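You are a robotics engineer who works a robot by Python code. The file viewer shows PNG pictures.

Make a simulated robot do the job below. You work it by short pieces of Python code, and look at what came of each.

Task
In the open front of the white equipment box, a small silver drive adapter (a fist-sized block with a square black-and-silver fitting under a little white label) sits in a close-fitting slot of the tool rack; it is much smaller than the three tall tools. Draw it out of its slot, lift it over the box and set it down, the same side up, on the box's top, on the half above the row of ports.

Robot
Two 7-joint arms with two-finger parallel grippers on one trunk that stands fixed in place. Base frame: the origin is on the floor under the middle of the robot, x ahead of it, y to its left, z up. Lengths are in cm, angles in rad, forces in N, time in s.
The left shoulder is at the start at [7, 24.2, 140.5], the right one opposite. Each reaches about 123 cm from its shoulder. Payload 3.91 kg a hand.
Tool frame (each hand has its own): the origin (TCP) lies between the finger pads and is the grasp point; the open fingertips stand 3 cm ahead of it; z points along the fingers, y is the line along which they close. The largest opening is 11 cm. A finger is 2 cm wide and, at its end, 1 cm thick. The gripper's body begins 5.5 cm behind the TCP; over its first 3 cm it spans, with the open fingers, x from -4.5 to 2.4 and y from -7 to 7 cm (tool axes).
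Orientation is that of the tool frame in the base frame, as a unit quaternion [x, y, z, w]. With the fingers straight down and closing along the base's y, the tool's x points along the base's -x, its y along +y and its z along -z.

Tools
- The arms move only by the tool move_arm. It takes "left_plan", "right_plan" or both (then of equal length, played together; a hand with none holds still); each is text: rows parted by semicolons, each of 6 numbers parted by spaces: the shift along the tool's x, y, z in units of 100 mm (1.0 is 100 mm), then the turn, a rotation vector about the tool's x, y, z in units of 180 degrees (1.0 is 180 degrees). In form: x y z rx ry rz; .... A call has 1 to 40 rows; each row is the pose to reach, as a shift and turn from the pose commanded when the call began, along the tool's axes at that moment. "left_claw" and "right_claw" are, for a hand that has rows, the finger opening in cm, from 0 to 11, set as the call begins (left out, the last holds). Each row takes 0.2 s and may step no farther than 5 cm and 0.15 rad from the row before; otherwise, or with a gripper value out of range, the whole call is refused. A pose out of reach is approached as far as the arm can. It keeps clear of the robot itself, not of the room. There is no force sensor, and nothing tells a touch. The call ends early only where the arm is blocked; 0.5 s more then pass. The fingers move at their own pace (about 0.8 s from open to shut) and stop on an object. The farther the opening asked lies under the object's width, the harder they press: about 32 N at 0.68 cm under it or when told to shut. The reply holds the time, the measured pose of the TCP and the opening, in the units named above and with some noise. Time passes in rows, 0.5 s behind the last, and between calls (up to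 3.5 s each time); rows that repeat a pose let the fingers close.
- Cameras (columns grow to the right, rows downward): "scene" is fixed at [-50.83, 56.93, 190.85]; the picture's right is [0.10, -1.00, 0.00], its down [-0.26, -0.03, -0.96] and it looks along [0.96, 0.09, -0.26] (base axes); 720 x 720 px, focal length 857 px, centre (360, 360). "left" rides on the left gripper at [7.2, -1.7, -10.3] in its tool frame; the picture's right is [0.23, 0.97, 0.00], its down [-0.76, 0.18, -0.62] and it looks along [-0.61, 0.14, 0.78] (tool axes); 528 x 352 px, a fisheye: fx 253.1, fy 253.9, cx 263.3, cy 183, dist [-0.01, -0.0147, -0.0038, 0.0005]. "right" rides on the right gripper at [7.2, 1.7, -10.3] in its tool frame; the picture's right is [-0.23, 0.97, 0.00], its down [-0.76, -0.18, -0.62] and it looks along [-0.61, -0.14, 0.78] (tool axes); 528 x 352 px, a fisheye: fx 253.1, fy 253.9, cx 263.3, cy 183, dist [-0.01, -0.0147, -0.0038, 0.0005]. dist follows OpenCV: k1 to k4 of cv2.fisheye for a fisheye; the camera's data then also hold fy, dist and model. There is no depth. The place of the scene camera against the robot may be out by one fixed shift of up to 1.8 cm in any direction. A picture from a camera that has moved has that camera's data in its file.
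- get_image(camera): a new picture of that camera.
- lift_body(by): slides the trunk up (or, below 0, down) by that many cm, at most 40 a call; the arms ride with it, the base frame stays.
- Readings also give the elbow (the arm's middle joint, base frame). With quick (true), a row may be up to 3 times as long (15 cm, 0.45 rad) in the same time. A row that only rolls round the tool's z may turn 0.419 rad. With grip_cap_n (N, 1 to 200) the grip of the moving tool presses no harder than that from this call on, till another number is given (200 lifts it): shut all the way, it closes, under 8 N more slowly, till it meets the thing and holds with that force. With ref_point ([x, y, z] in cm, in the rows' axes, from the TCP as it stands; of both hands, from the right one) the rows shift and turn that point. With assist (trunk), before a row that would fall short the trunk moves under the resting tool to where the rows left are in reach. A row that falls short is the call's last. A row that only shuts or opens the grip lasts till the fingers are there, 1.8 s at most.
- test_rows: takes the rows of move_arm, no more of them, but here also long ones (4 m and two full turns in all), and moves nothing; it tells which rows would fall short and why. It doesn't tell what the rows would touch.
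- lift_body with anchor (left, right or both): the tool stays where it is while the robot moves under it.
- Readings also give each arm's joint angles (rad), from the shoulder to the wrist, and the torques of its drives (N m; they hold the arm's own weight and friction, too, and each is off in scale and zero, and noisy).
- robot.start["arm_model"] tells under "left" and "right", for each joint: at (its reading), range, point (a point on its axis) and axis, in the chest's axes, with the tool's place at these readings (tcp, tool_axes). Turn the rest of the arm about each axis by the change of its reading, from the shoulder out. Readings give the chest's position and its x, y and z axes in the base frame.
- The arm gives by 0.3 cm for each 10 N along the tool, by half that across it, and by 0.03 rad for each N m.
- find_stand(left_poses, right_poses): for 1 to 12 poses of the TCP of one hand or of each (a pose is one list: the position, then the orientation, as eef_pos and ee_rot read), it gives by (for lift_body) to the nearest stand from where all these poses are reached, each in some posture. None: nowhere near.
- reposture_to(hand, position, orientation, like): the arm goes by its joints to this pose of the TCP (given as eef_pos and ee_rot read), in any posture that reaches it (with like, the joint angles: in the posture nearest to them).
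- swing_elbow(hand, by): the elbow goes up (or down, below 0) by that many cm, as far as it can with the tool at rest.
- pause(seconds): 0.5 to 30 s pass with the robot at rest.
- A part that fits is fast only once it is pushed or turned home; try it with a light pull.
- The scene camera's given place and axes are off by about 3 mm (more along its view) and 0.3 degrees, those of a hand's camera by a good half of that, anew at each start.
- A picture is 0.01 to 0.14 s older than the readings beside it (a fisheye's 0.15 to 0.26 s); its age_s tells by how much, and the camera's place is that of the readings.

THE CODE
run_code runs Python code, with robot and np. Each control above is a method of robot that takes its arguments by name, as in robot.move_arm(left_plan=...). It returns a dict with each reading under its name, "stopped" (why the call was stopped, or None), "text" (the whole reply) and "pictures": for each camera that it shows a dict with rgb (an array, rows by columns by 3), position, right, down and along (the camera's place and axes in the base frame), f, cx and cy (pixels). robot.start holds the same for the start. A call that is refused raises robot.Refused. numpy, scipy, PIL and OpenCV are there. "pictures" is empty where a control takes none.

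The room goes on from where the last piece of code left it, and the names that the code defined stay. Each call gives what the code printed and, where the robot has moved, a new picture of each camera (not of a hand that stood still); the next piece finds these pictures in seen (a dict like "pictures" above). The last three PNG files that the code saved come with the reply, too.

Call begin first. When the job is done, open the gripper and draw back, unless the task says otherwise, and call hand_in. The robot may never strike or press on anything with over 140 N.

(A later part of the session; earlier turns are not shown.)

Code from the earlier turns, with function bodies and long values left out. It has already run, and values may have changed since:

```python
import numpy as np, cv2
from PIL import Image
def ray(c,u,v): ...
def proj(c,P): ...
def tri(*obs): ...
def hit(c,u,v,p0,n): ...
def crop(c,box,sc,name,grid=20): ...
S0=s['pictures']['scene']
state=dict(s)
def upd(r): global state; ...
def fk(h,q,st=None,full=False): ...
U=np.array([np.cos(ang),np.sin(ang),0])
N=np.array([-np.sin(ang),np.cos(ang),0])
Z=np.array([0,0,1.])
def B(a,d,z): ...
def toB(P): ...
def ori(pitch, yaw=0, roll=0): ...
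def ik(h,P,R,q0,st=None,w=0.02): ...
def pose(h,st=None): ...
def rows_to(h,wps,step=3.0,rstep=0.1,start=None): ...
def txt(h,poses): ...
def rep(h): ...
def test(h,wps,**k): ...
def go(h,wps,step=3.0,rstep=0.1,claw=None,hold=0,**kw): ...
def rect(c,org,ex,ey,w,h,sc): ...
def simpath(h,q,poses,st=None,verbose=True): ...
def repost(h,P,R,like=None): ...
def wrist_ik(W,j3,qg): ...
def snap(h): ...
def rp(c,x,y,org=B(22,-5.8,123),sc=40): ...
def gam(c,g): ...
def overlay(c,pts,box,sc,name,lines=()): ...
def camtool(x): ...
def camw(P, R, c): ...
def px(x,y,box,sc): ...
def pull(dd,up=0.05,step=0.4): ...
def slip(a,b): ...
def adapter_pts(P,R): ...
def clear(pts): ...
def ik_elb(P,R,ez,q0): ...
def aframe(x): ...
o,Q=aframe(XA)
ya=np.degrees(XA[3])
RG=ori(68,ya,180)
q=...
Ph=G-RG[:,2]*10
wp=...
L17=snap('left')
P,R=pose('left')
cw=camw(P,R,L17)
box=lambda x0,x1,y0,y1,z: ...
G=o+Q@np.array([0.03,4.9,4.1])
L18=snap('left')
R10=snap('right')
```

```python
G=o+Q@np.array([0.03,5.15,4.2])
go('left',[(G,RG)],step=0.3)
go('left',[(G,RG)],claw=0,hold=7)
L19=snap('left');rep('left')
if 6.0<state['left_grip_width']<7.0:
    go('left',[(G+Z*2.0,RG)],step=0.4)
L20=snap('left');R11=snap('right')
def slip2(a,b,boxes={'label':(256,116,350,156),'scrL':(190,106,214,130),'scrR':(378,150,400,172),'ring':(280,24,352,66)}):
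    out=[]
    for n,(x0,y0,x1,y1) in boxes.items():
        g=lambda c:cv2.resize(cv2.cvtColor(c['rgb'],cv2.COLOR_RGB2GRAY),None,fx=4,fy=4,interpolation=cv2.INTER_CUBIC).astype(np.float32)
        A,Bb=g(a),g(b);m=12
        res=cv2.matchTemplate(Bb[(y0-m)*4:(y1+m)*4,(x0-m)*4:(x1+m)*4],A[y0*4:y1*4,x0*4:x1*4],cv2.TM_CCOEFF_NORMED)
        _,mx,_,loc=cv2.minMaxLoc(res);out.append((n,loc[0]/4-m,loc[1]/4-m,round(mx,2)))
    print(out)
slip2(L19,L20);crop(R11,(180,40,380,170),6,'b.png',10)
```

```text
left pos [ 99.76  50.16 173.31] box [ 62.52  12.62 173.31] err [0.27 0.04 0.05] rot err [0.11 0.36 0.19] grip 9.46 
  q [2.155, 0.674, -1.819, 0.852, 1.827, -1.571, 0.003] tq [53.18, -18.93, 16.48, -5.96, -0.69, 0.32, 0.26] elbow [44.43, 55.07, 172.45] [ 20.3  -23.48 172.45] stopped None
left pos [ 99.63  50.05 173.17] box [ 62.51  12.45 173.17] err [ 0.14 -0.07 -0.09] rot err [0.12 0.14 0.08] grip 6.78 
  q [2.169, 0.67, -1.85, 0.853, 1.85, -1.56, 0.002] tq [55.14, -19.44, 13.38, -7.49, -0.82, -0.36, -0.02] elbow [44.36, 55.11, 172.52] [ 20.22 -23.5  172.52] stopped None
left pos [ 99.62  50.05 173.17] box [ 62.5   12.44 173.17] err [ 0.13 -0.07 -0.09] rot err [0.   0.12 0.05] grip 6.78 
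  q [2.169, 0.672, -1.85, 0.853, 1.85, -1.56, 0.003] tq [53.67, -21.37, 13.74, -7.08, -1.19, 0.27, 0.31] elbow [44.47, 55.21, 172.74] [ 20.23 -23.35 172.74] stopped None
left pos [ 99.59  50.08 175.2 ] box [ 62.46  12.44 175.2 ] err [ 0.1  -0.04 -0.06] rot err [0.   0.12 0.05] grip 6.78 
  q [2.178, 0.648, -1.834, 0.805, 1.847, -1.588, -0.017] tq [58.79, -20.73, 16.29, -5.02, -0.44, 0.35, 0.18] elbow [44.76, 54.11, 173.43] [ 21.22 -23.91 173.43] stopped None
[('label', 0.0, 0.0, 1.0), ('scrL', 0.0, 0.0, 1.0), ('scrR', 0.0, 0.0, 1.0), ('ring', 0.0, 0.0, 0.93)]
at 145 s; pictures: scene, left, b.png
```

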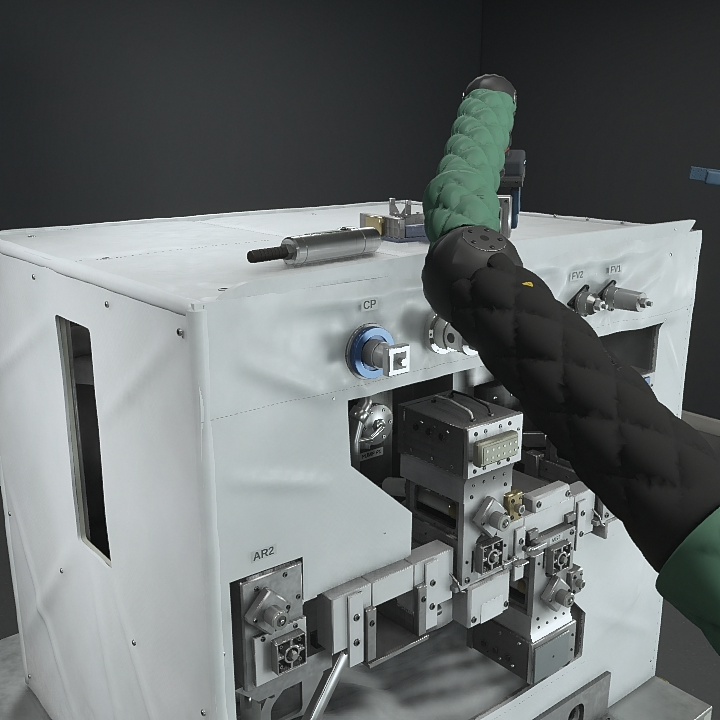

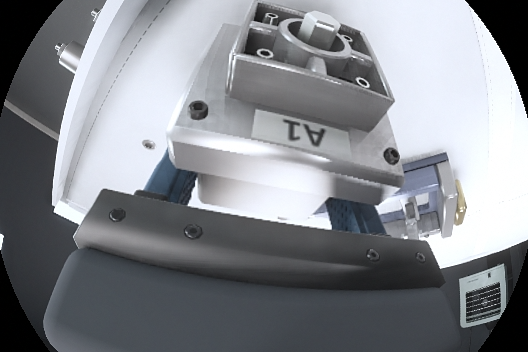

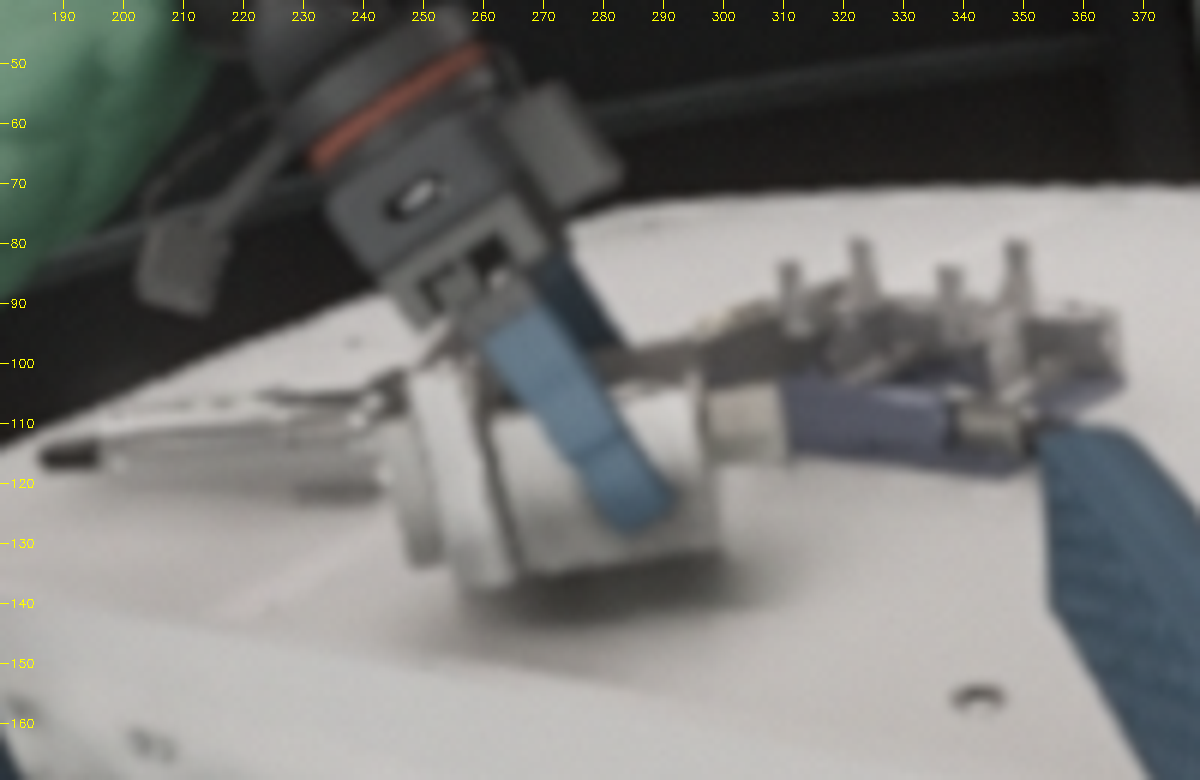

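```python
G2=G-3*U+2*N
go('left',[(G+Z*3.5,RG),(G2+Z*3.5,RG),(G2+Z*0.8,RG)],step=0.6)
La=snap('left');slip2(L19,La);rep('left')
go('left',[(G2-Z*0.15,RG)],step=0.15,hold=2)
L21=snap('left');R12=snap('right');slip2(L19,L21);rep('left');crop(R12,(180,40,380,170),6,'b.png',10)
```

```text
left pos [ 98.99  53.6  174.05] box [ 59.52  14.48 174.05] err [ 0.17 -0.06 -0.01] rot err [0.   0.12 0.05] grip 6.78 
  q [2.166, 0.688, -1.82, 0.81, 1.827, -1.588, -0.049] tq [57.26, -21.88, 16.45, -4.65, -0.28, 0.27, 0.3] elbow [44.12, 55.86, 172.39] [ 19.52 -23.15 172.39] stopped None
[('label', 0.0, 0.0, 1.0), ('scrL', 0.0, 0.0, 1.0), ('scrR', 0.0, 0.0, 1.0), ('ring', 0.0, 0.0, 0.99)]
left pos [ 98.99  53.56 174.08] box [ 59.55  14.45 174.08] err [ 0.17 -0.1   0.02] rot err [0.   0.12 0.05] grip 6.78 
  q [2.166, 0.686, -1.82, 0.808, 1.827, -1.588, -0.051] tq [57.89, -23.08, 18.03, -5.24, -0.39, 0.54, 0.18] elbow [43.98, 55.85, 172.39] [ 19.43 -23.25 172.39] stopped None
left pos [ 98.98  53.69 173.28] box [ 59.45  14.53 173.28] err [0.16 0.03 0.17] rot err [0.   0.12 0.05] grip 6.78 
  q [2.164, 0.698, -1.836, 0.831, 1.836, -1.574, -0.042] tq [55.17, -23.21, 14.48, -6.28, -0.5, -0.21, -0.07] elbow [43.88, 56.07, 172.1] [ 19.2  -23.17 172.1 ] stopped None
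[('label', 0.0, 0.0, 1.0), ('scrL', 0.0, 0.0, 0.99), ('scrR', 0.0, 0.0, 0.99), ('ring', 0.0, 0.0, 0.99)]
left pos [ 98.96  53.67 173.28] box [ 59.45  14.5  173.28] err [0.14 0.01 0.17] rot err [0.   0.12 0.05] grip 6.78 
  q [2.164, 0.698, -1.836, 0.831, 1.836, -1.574, -0.044] tq [54.86, -22.37, 15.72, -5.63, -0.56, 0.23, 0.21] elbow [43.88, 56.07, 172.1] [ 19.2  -23.17 172.1 ] stopped None
at 152 s; pictures: scene, left, b.png
```

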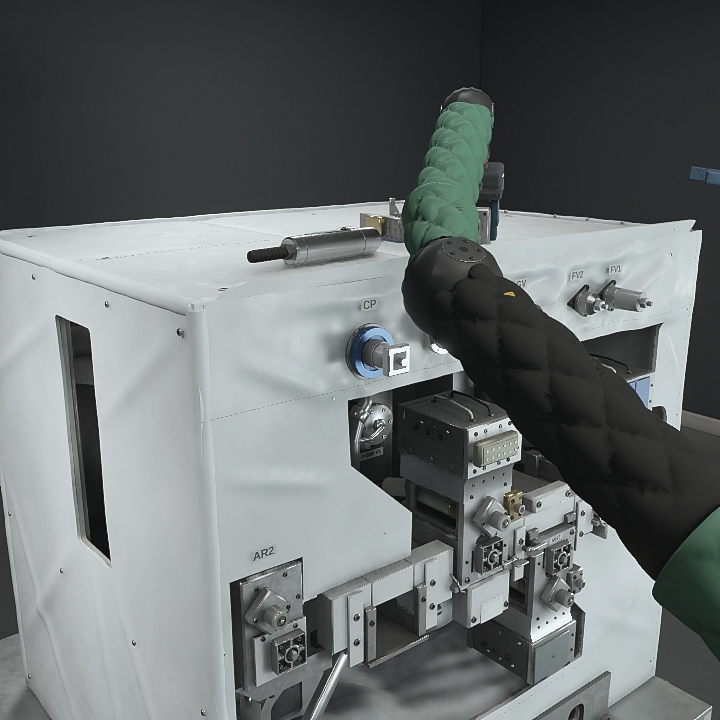

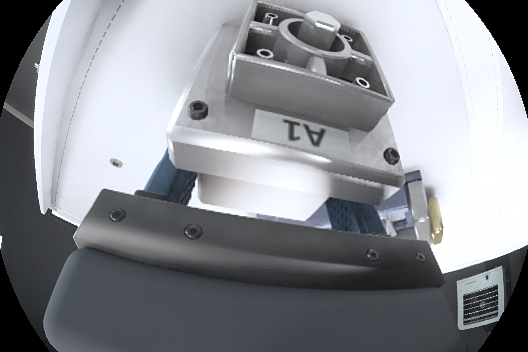

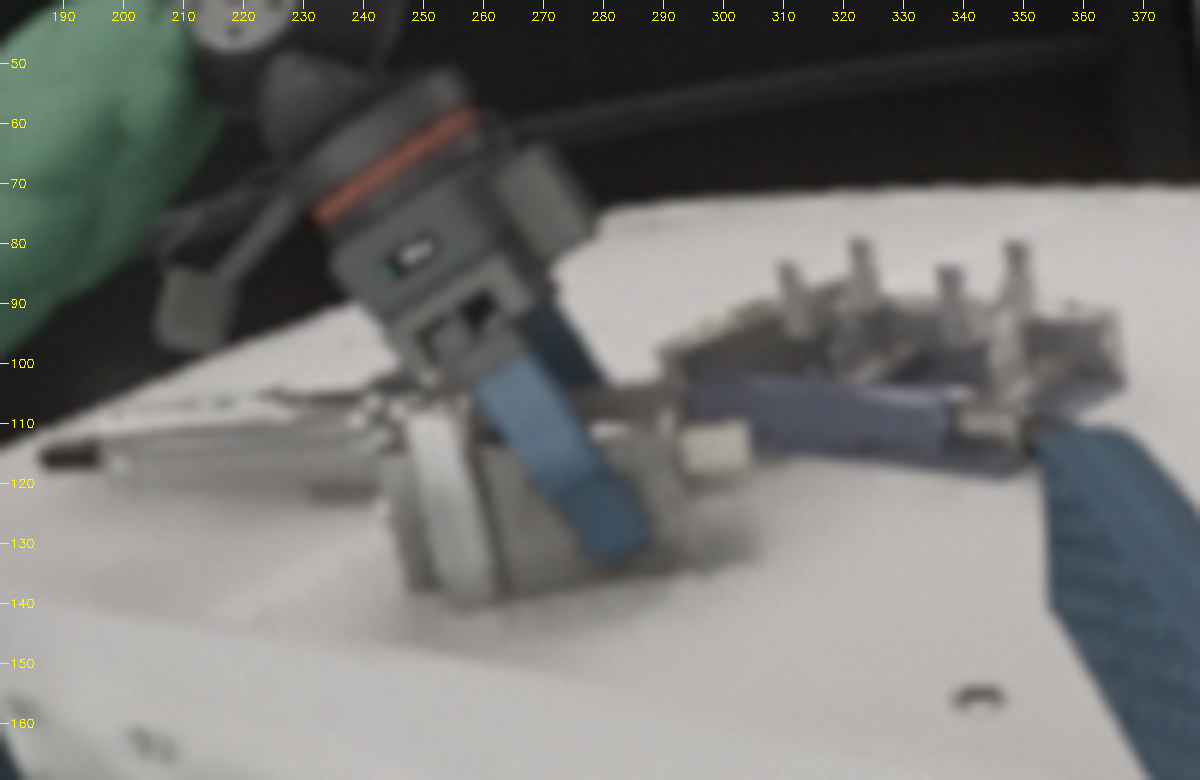

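```python
go('left',[(G2-Z*0.05,RG)],claw=9.5,hold=5)
L22=snap('left');slip2(L21,L22)
r=go('left',[(G2-RG[:,2]*4,RG)],step=0.8)
r=go('left',[(G2-RG[:,2]*13,RG)],step=1.5)
L23=snap('left');R13=snap('right');crop(R13,(180,40,380,170),6,'b.png',10);crop(gam(L23,2),(100,0,528,240),3,'a.png')
```

```text
left pos [ 98.99  53.71 173.29] box [ 59.45  14.55 173.29] err [0.17 0.05 0.08] rot err [-0.09  0.13 -0.08] grip 9.5 
  q [2.162, 0.696, -1.833, 0.826, 1.834, -1.576, -0.045] tq [54.55, -21.0, 15.56, -5.43, -0.42, 0.17, 0.3] elbow [43.94, 56.18, 172.28] [ 19.16 -23.05 172.28] stopped None
[('label', -1.5, -1.25, 0.99), ('scrL', -1.25, -1.25, 0.99), ('scrR', -1.25, -1.25, 0.99), ('ring', -1.25, -1.0, 0.99)]
left pos [ 97.48  53.87 177.09] box [ 58.28  13.59 177.09] err [ 0.13 -0.05  0.12] rot err [-0.2   0.14 -0.1 ] grip 9.5 
  q [2.203, 0.679, -1.838, 0.791, 1.845, -1.62, -0.061] tq [50.15, -21.21, 15.89, -6.09, -0.89, 0.08, 0.25] elbow [43.28, 55.53, 173.72] [ 19.17 -23.98 173.72] stopped None
left pos [ 94.07  54.35 185.5 ] box [ 55.55  11.49 185.5 ] err [ 0.05 -0.13  0.19] rot err [-0.09  0.13 -0.08] grip 9.5 
  q [2.278, 0.623, -1.824, 0.67, 1.843, -1.733, -0.117] tq [51.02, -21.57, 10.67, -3.68, -0.6, 0.19, 0.1] elbow [42.59, 52.94, 177.58] [ 20.53 -26.28 177.58] stopped None
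at 159 s; pictures: scene, left, b.png, a.png
```

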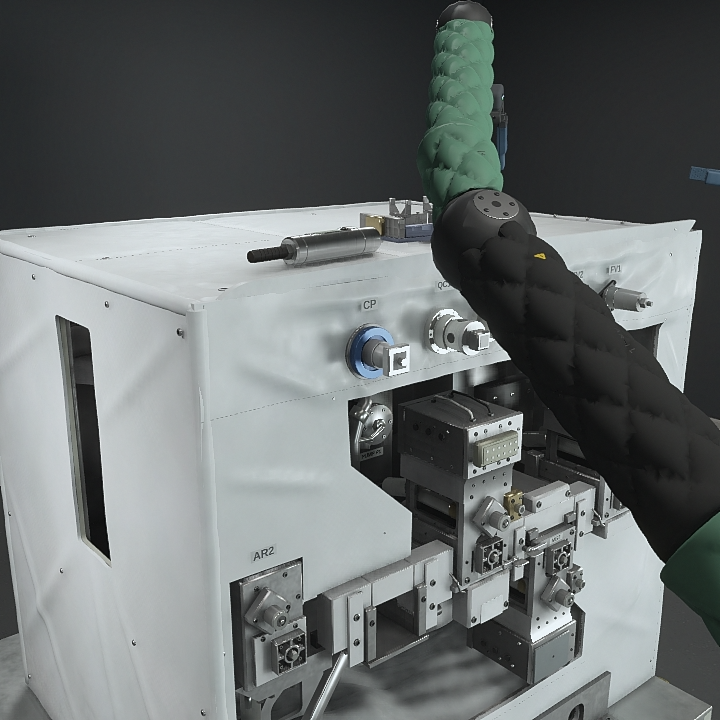

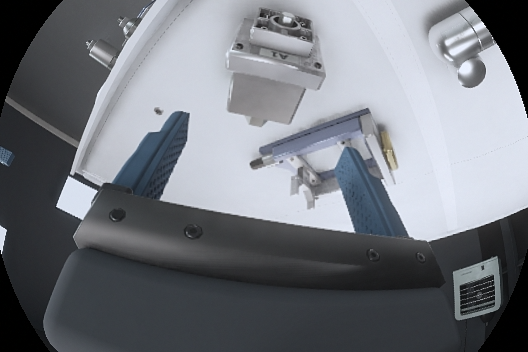

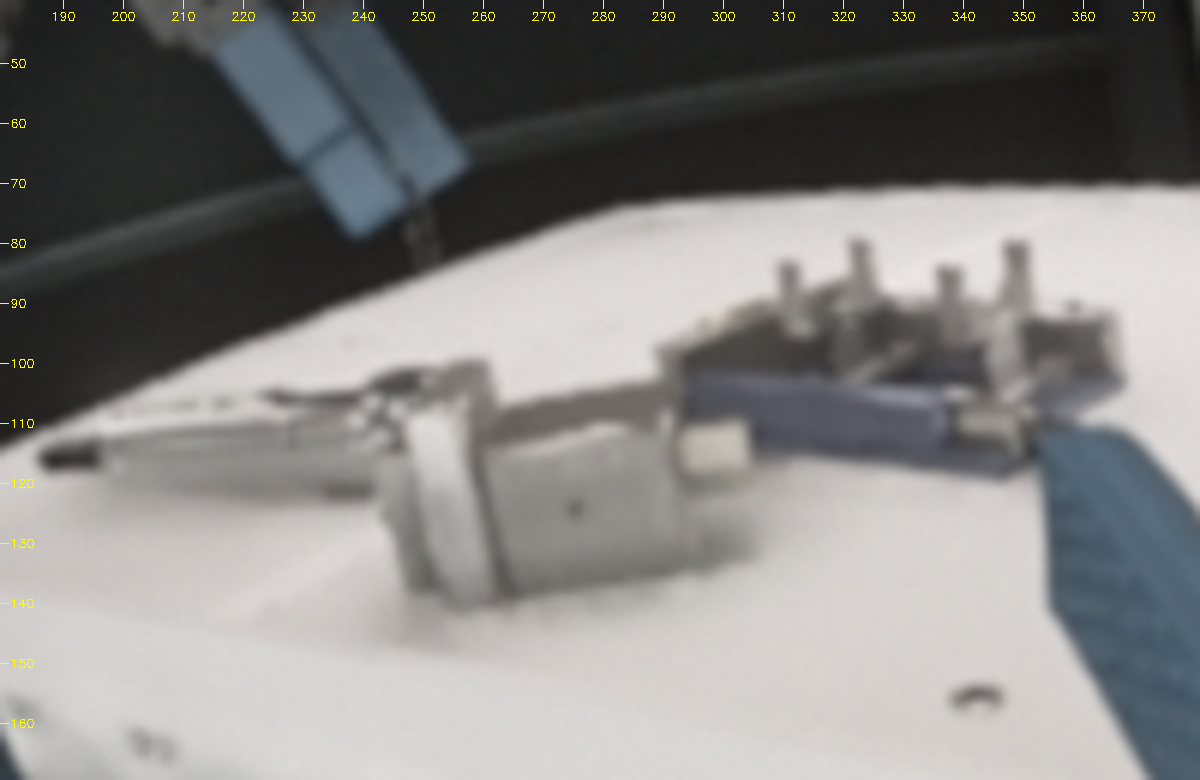

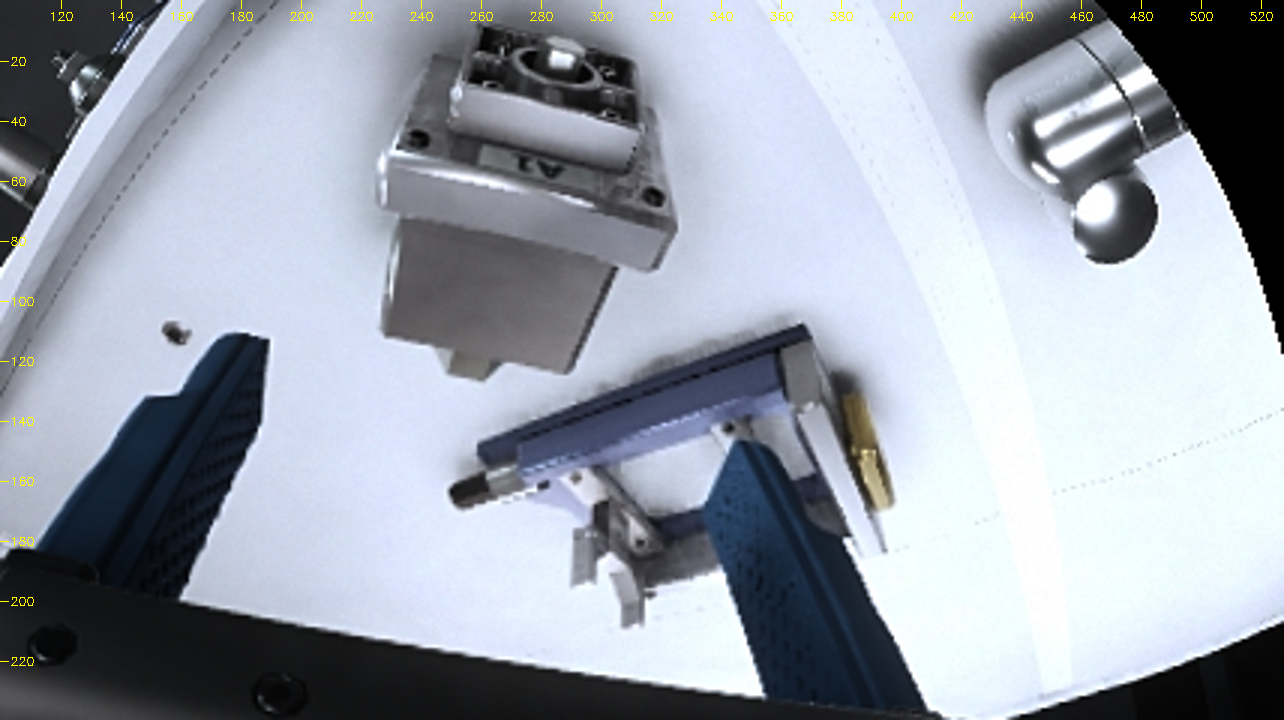

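```python
wp=[(B(50,0,195),ori(58,-50,180)),(B(44,-16,204),ori(45,-45,180))]
t=test('left',wp)
if 'every row' in t['text']: go('left',wp,step=2.5,claw=11)
R14=snap('right')
go('right',[(B(88,-26,181),ori(-8,38))])
upd(robot.pause(seconds=2))
S2=robot.get_image(camera='scene')['pictures']['scene'];L24=robot.get_image(camera='left')['pictures']['left']
d=np.abs(cv2.GaussianBlur(S2['rgb'],(3,3),0).astype(int)-cv2.GaussianBlur(S0['rgb'],(3,3),0)).max(-1)
Image.fromarray(np.hstack([S2['rgb'],np.repeat(np.clip(d*3,0,255).astype(np.uint8)[...,None],3,2)])).save('a.png')
im=rect(L24,B(-5,70,169),U,-N,125,80,8);im=(255*(im/255.)**2).astype(np.uint8)
for a in range(0,121,10): cv2.putText(im,str(a),((a+5)*8,635),0,.45,(255,0,0))
for dd in range(0,70,10): cv2.putText(im,str(dd),(5,(70-dd)*8),0,.45,(255,0,0))
Image.fromarray(im).save('b.png')
```

```text
every row is in reach
left pos [ 66.39  43.55 204.17] box [ 43.9  -15.85 204.17] err [0.04 0.18 0.17] rot err [-0.01  0.18 -0.27] grip 11.0 
  q [2.695, 0.88, -1.752, 1.389, 1.77, -1.681, 0.49] tq [30.79, -30.54, 13.33, -7.97, -1.03, 0.41, 0.21] elbow [23.51, 64.01, 181.8] [ -0.72 -32.17 181.8 ] stopped None
right pos [ 89.81   4.82 181.2 ] box [ 87.95 -26.21 181.2 ] err [-0.18 -0.12  0.2 ] rot err [-0.01  0.    0.19] grip 11.02 
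  q [1.731, 0.499, -1.211, 1.367, -0.394, 0.599, -0.965] tq [48.98, -0.34, 16.59, -1.08, 0.68, -0.65, -0.35] elbow [55.4, -47.08, 157.45] [100.96 -87.11 157.45] stopped None
at 167 s; pictures: scene, right, left, a.png, b.png
```

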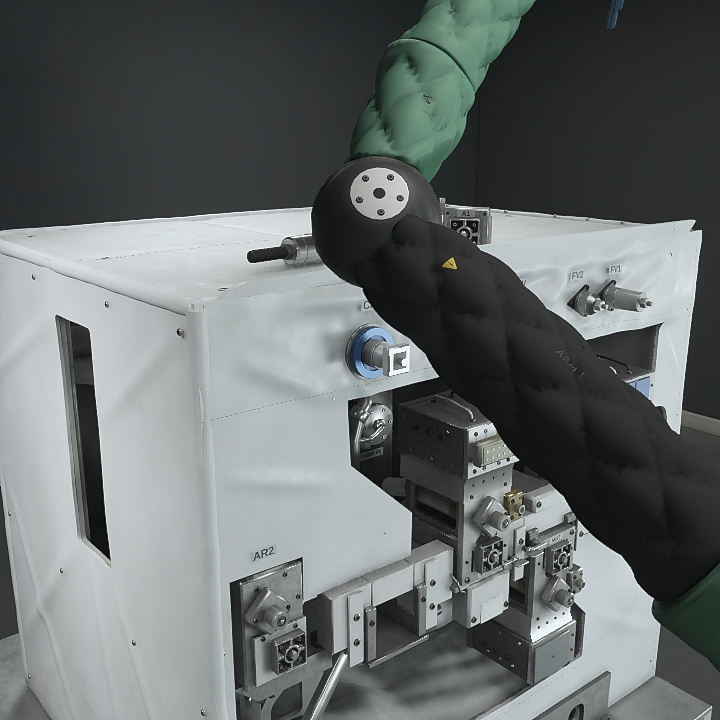

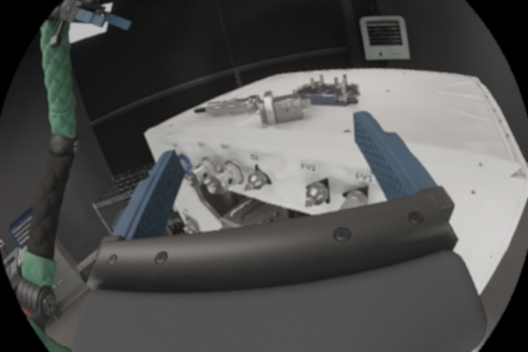

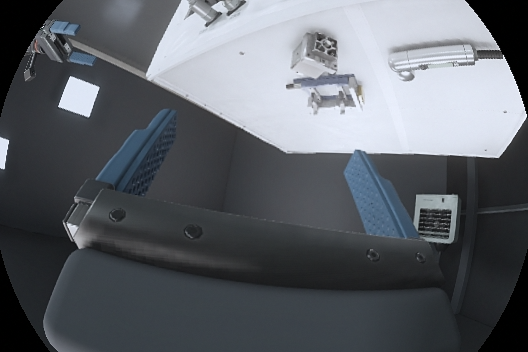

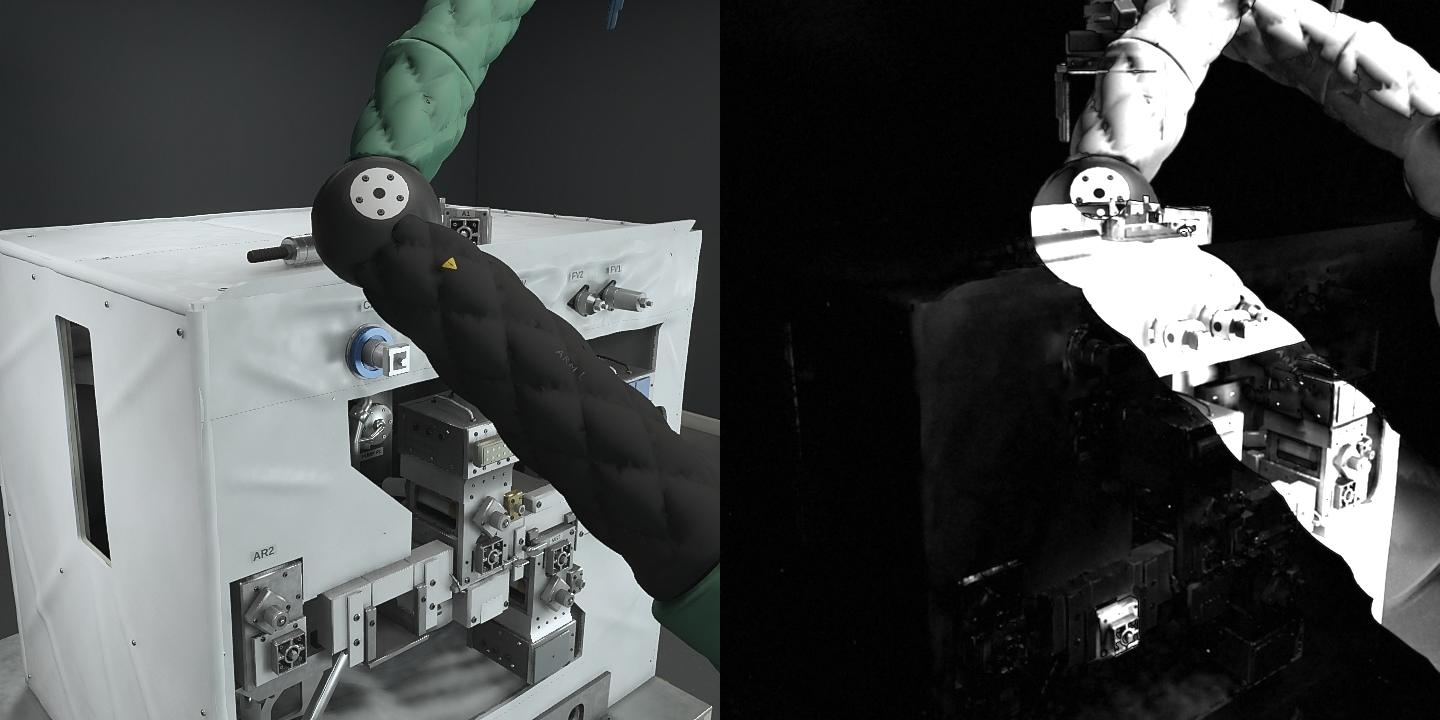

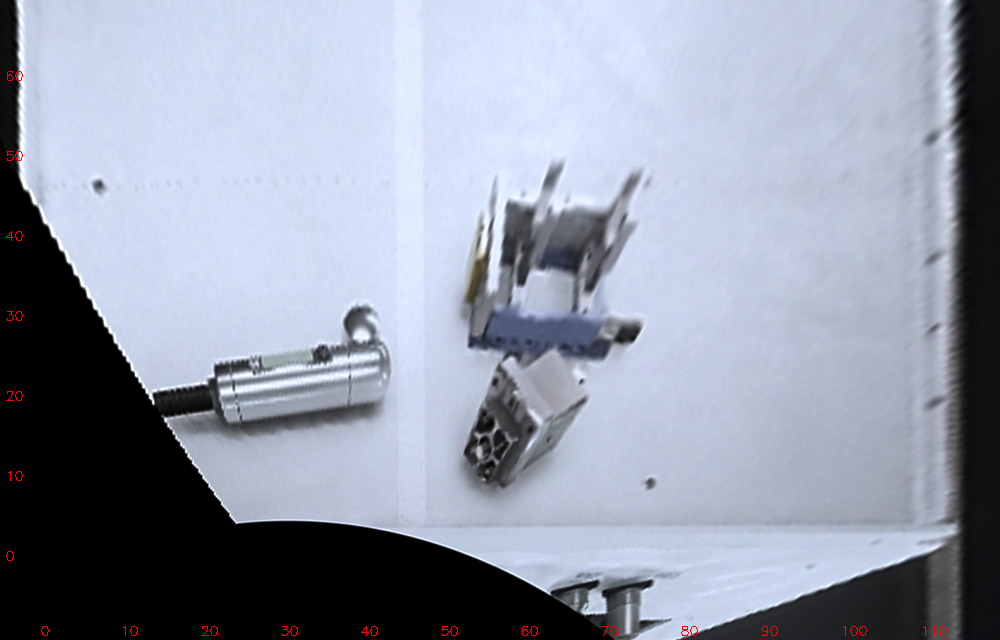

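Request:
hand_in()

```text
Handed in.
```

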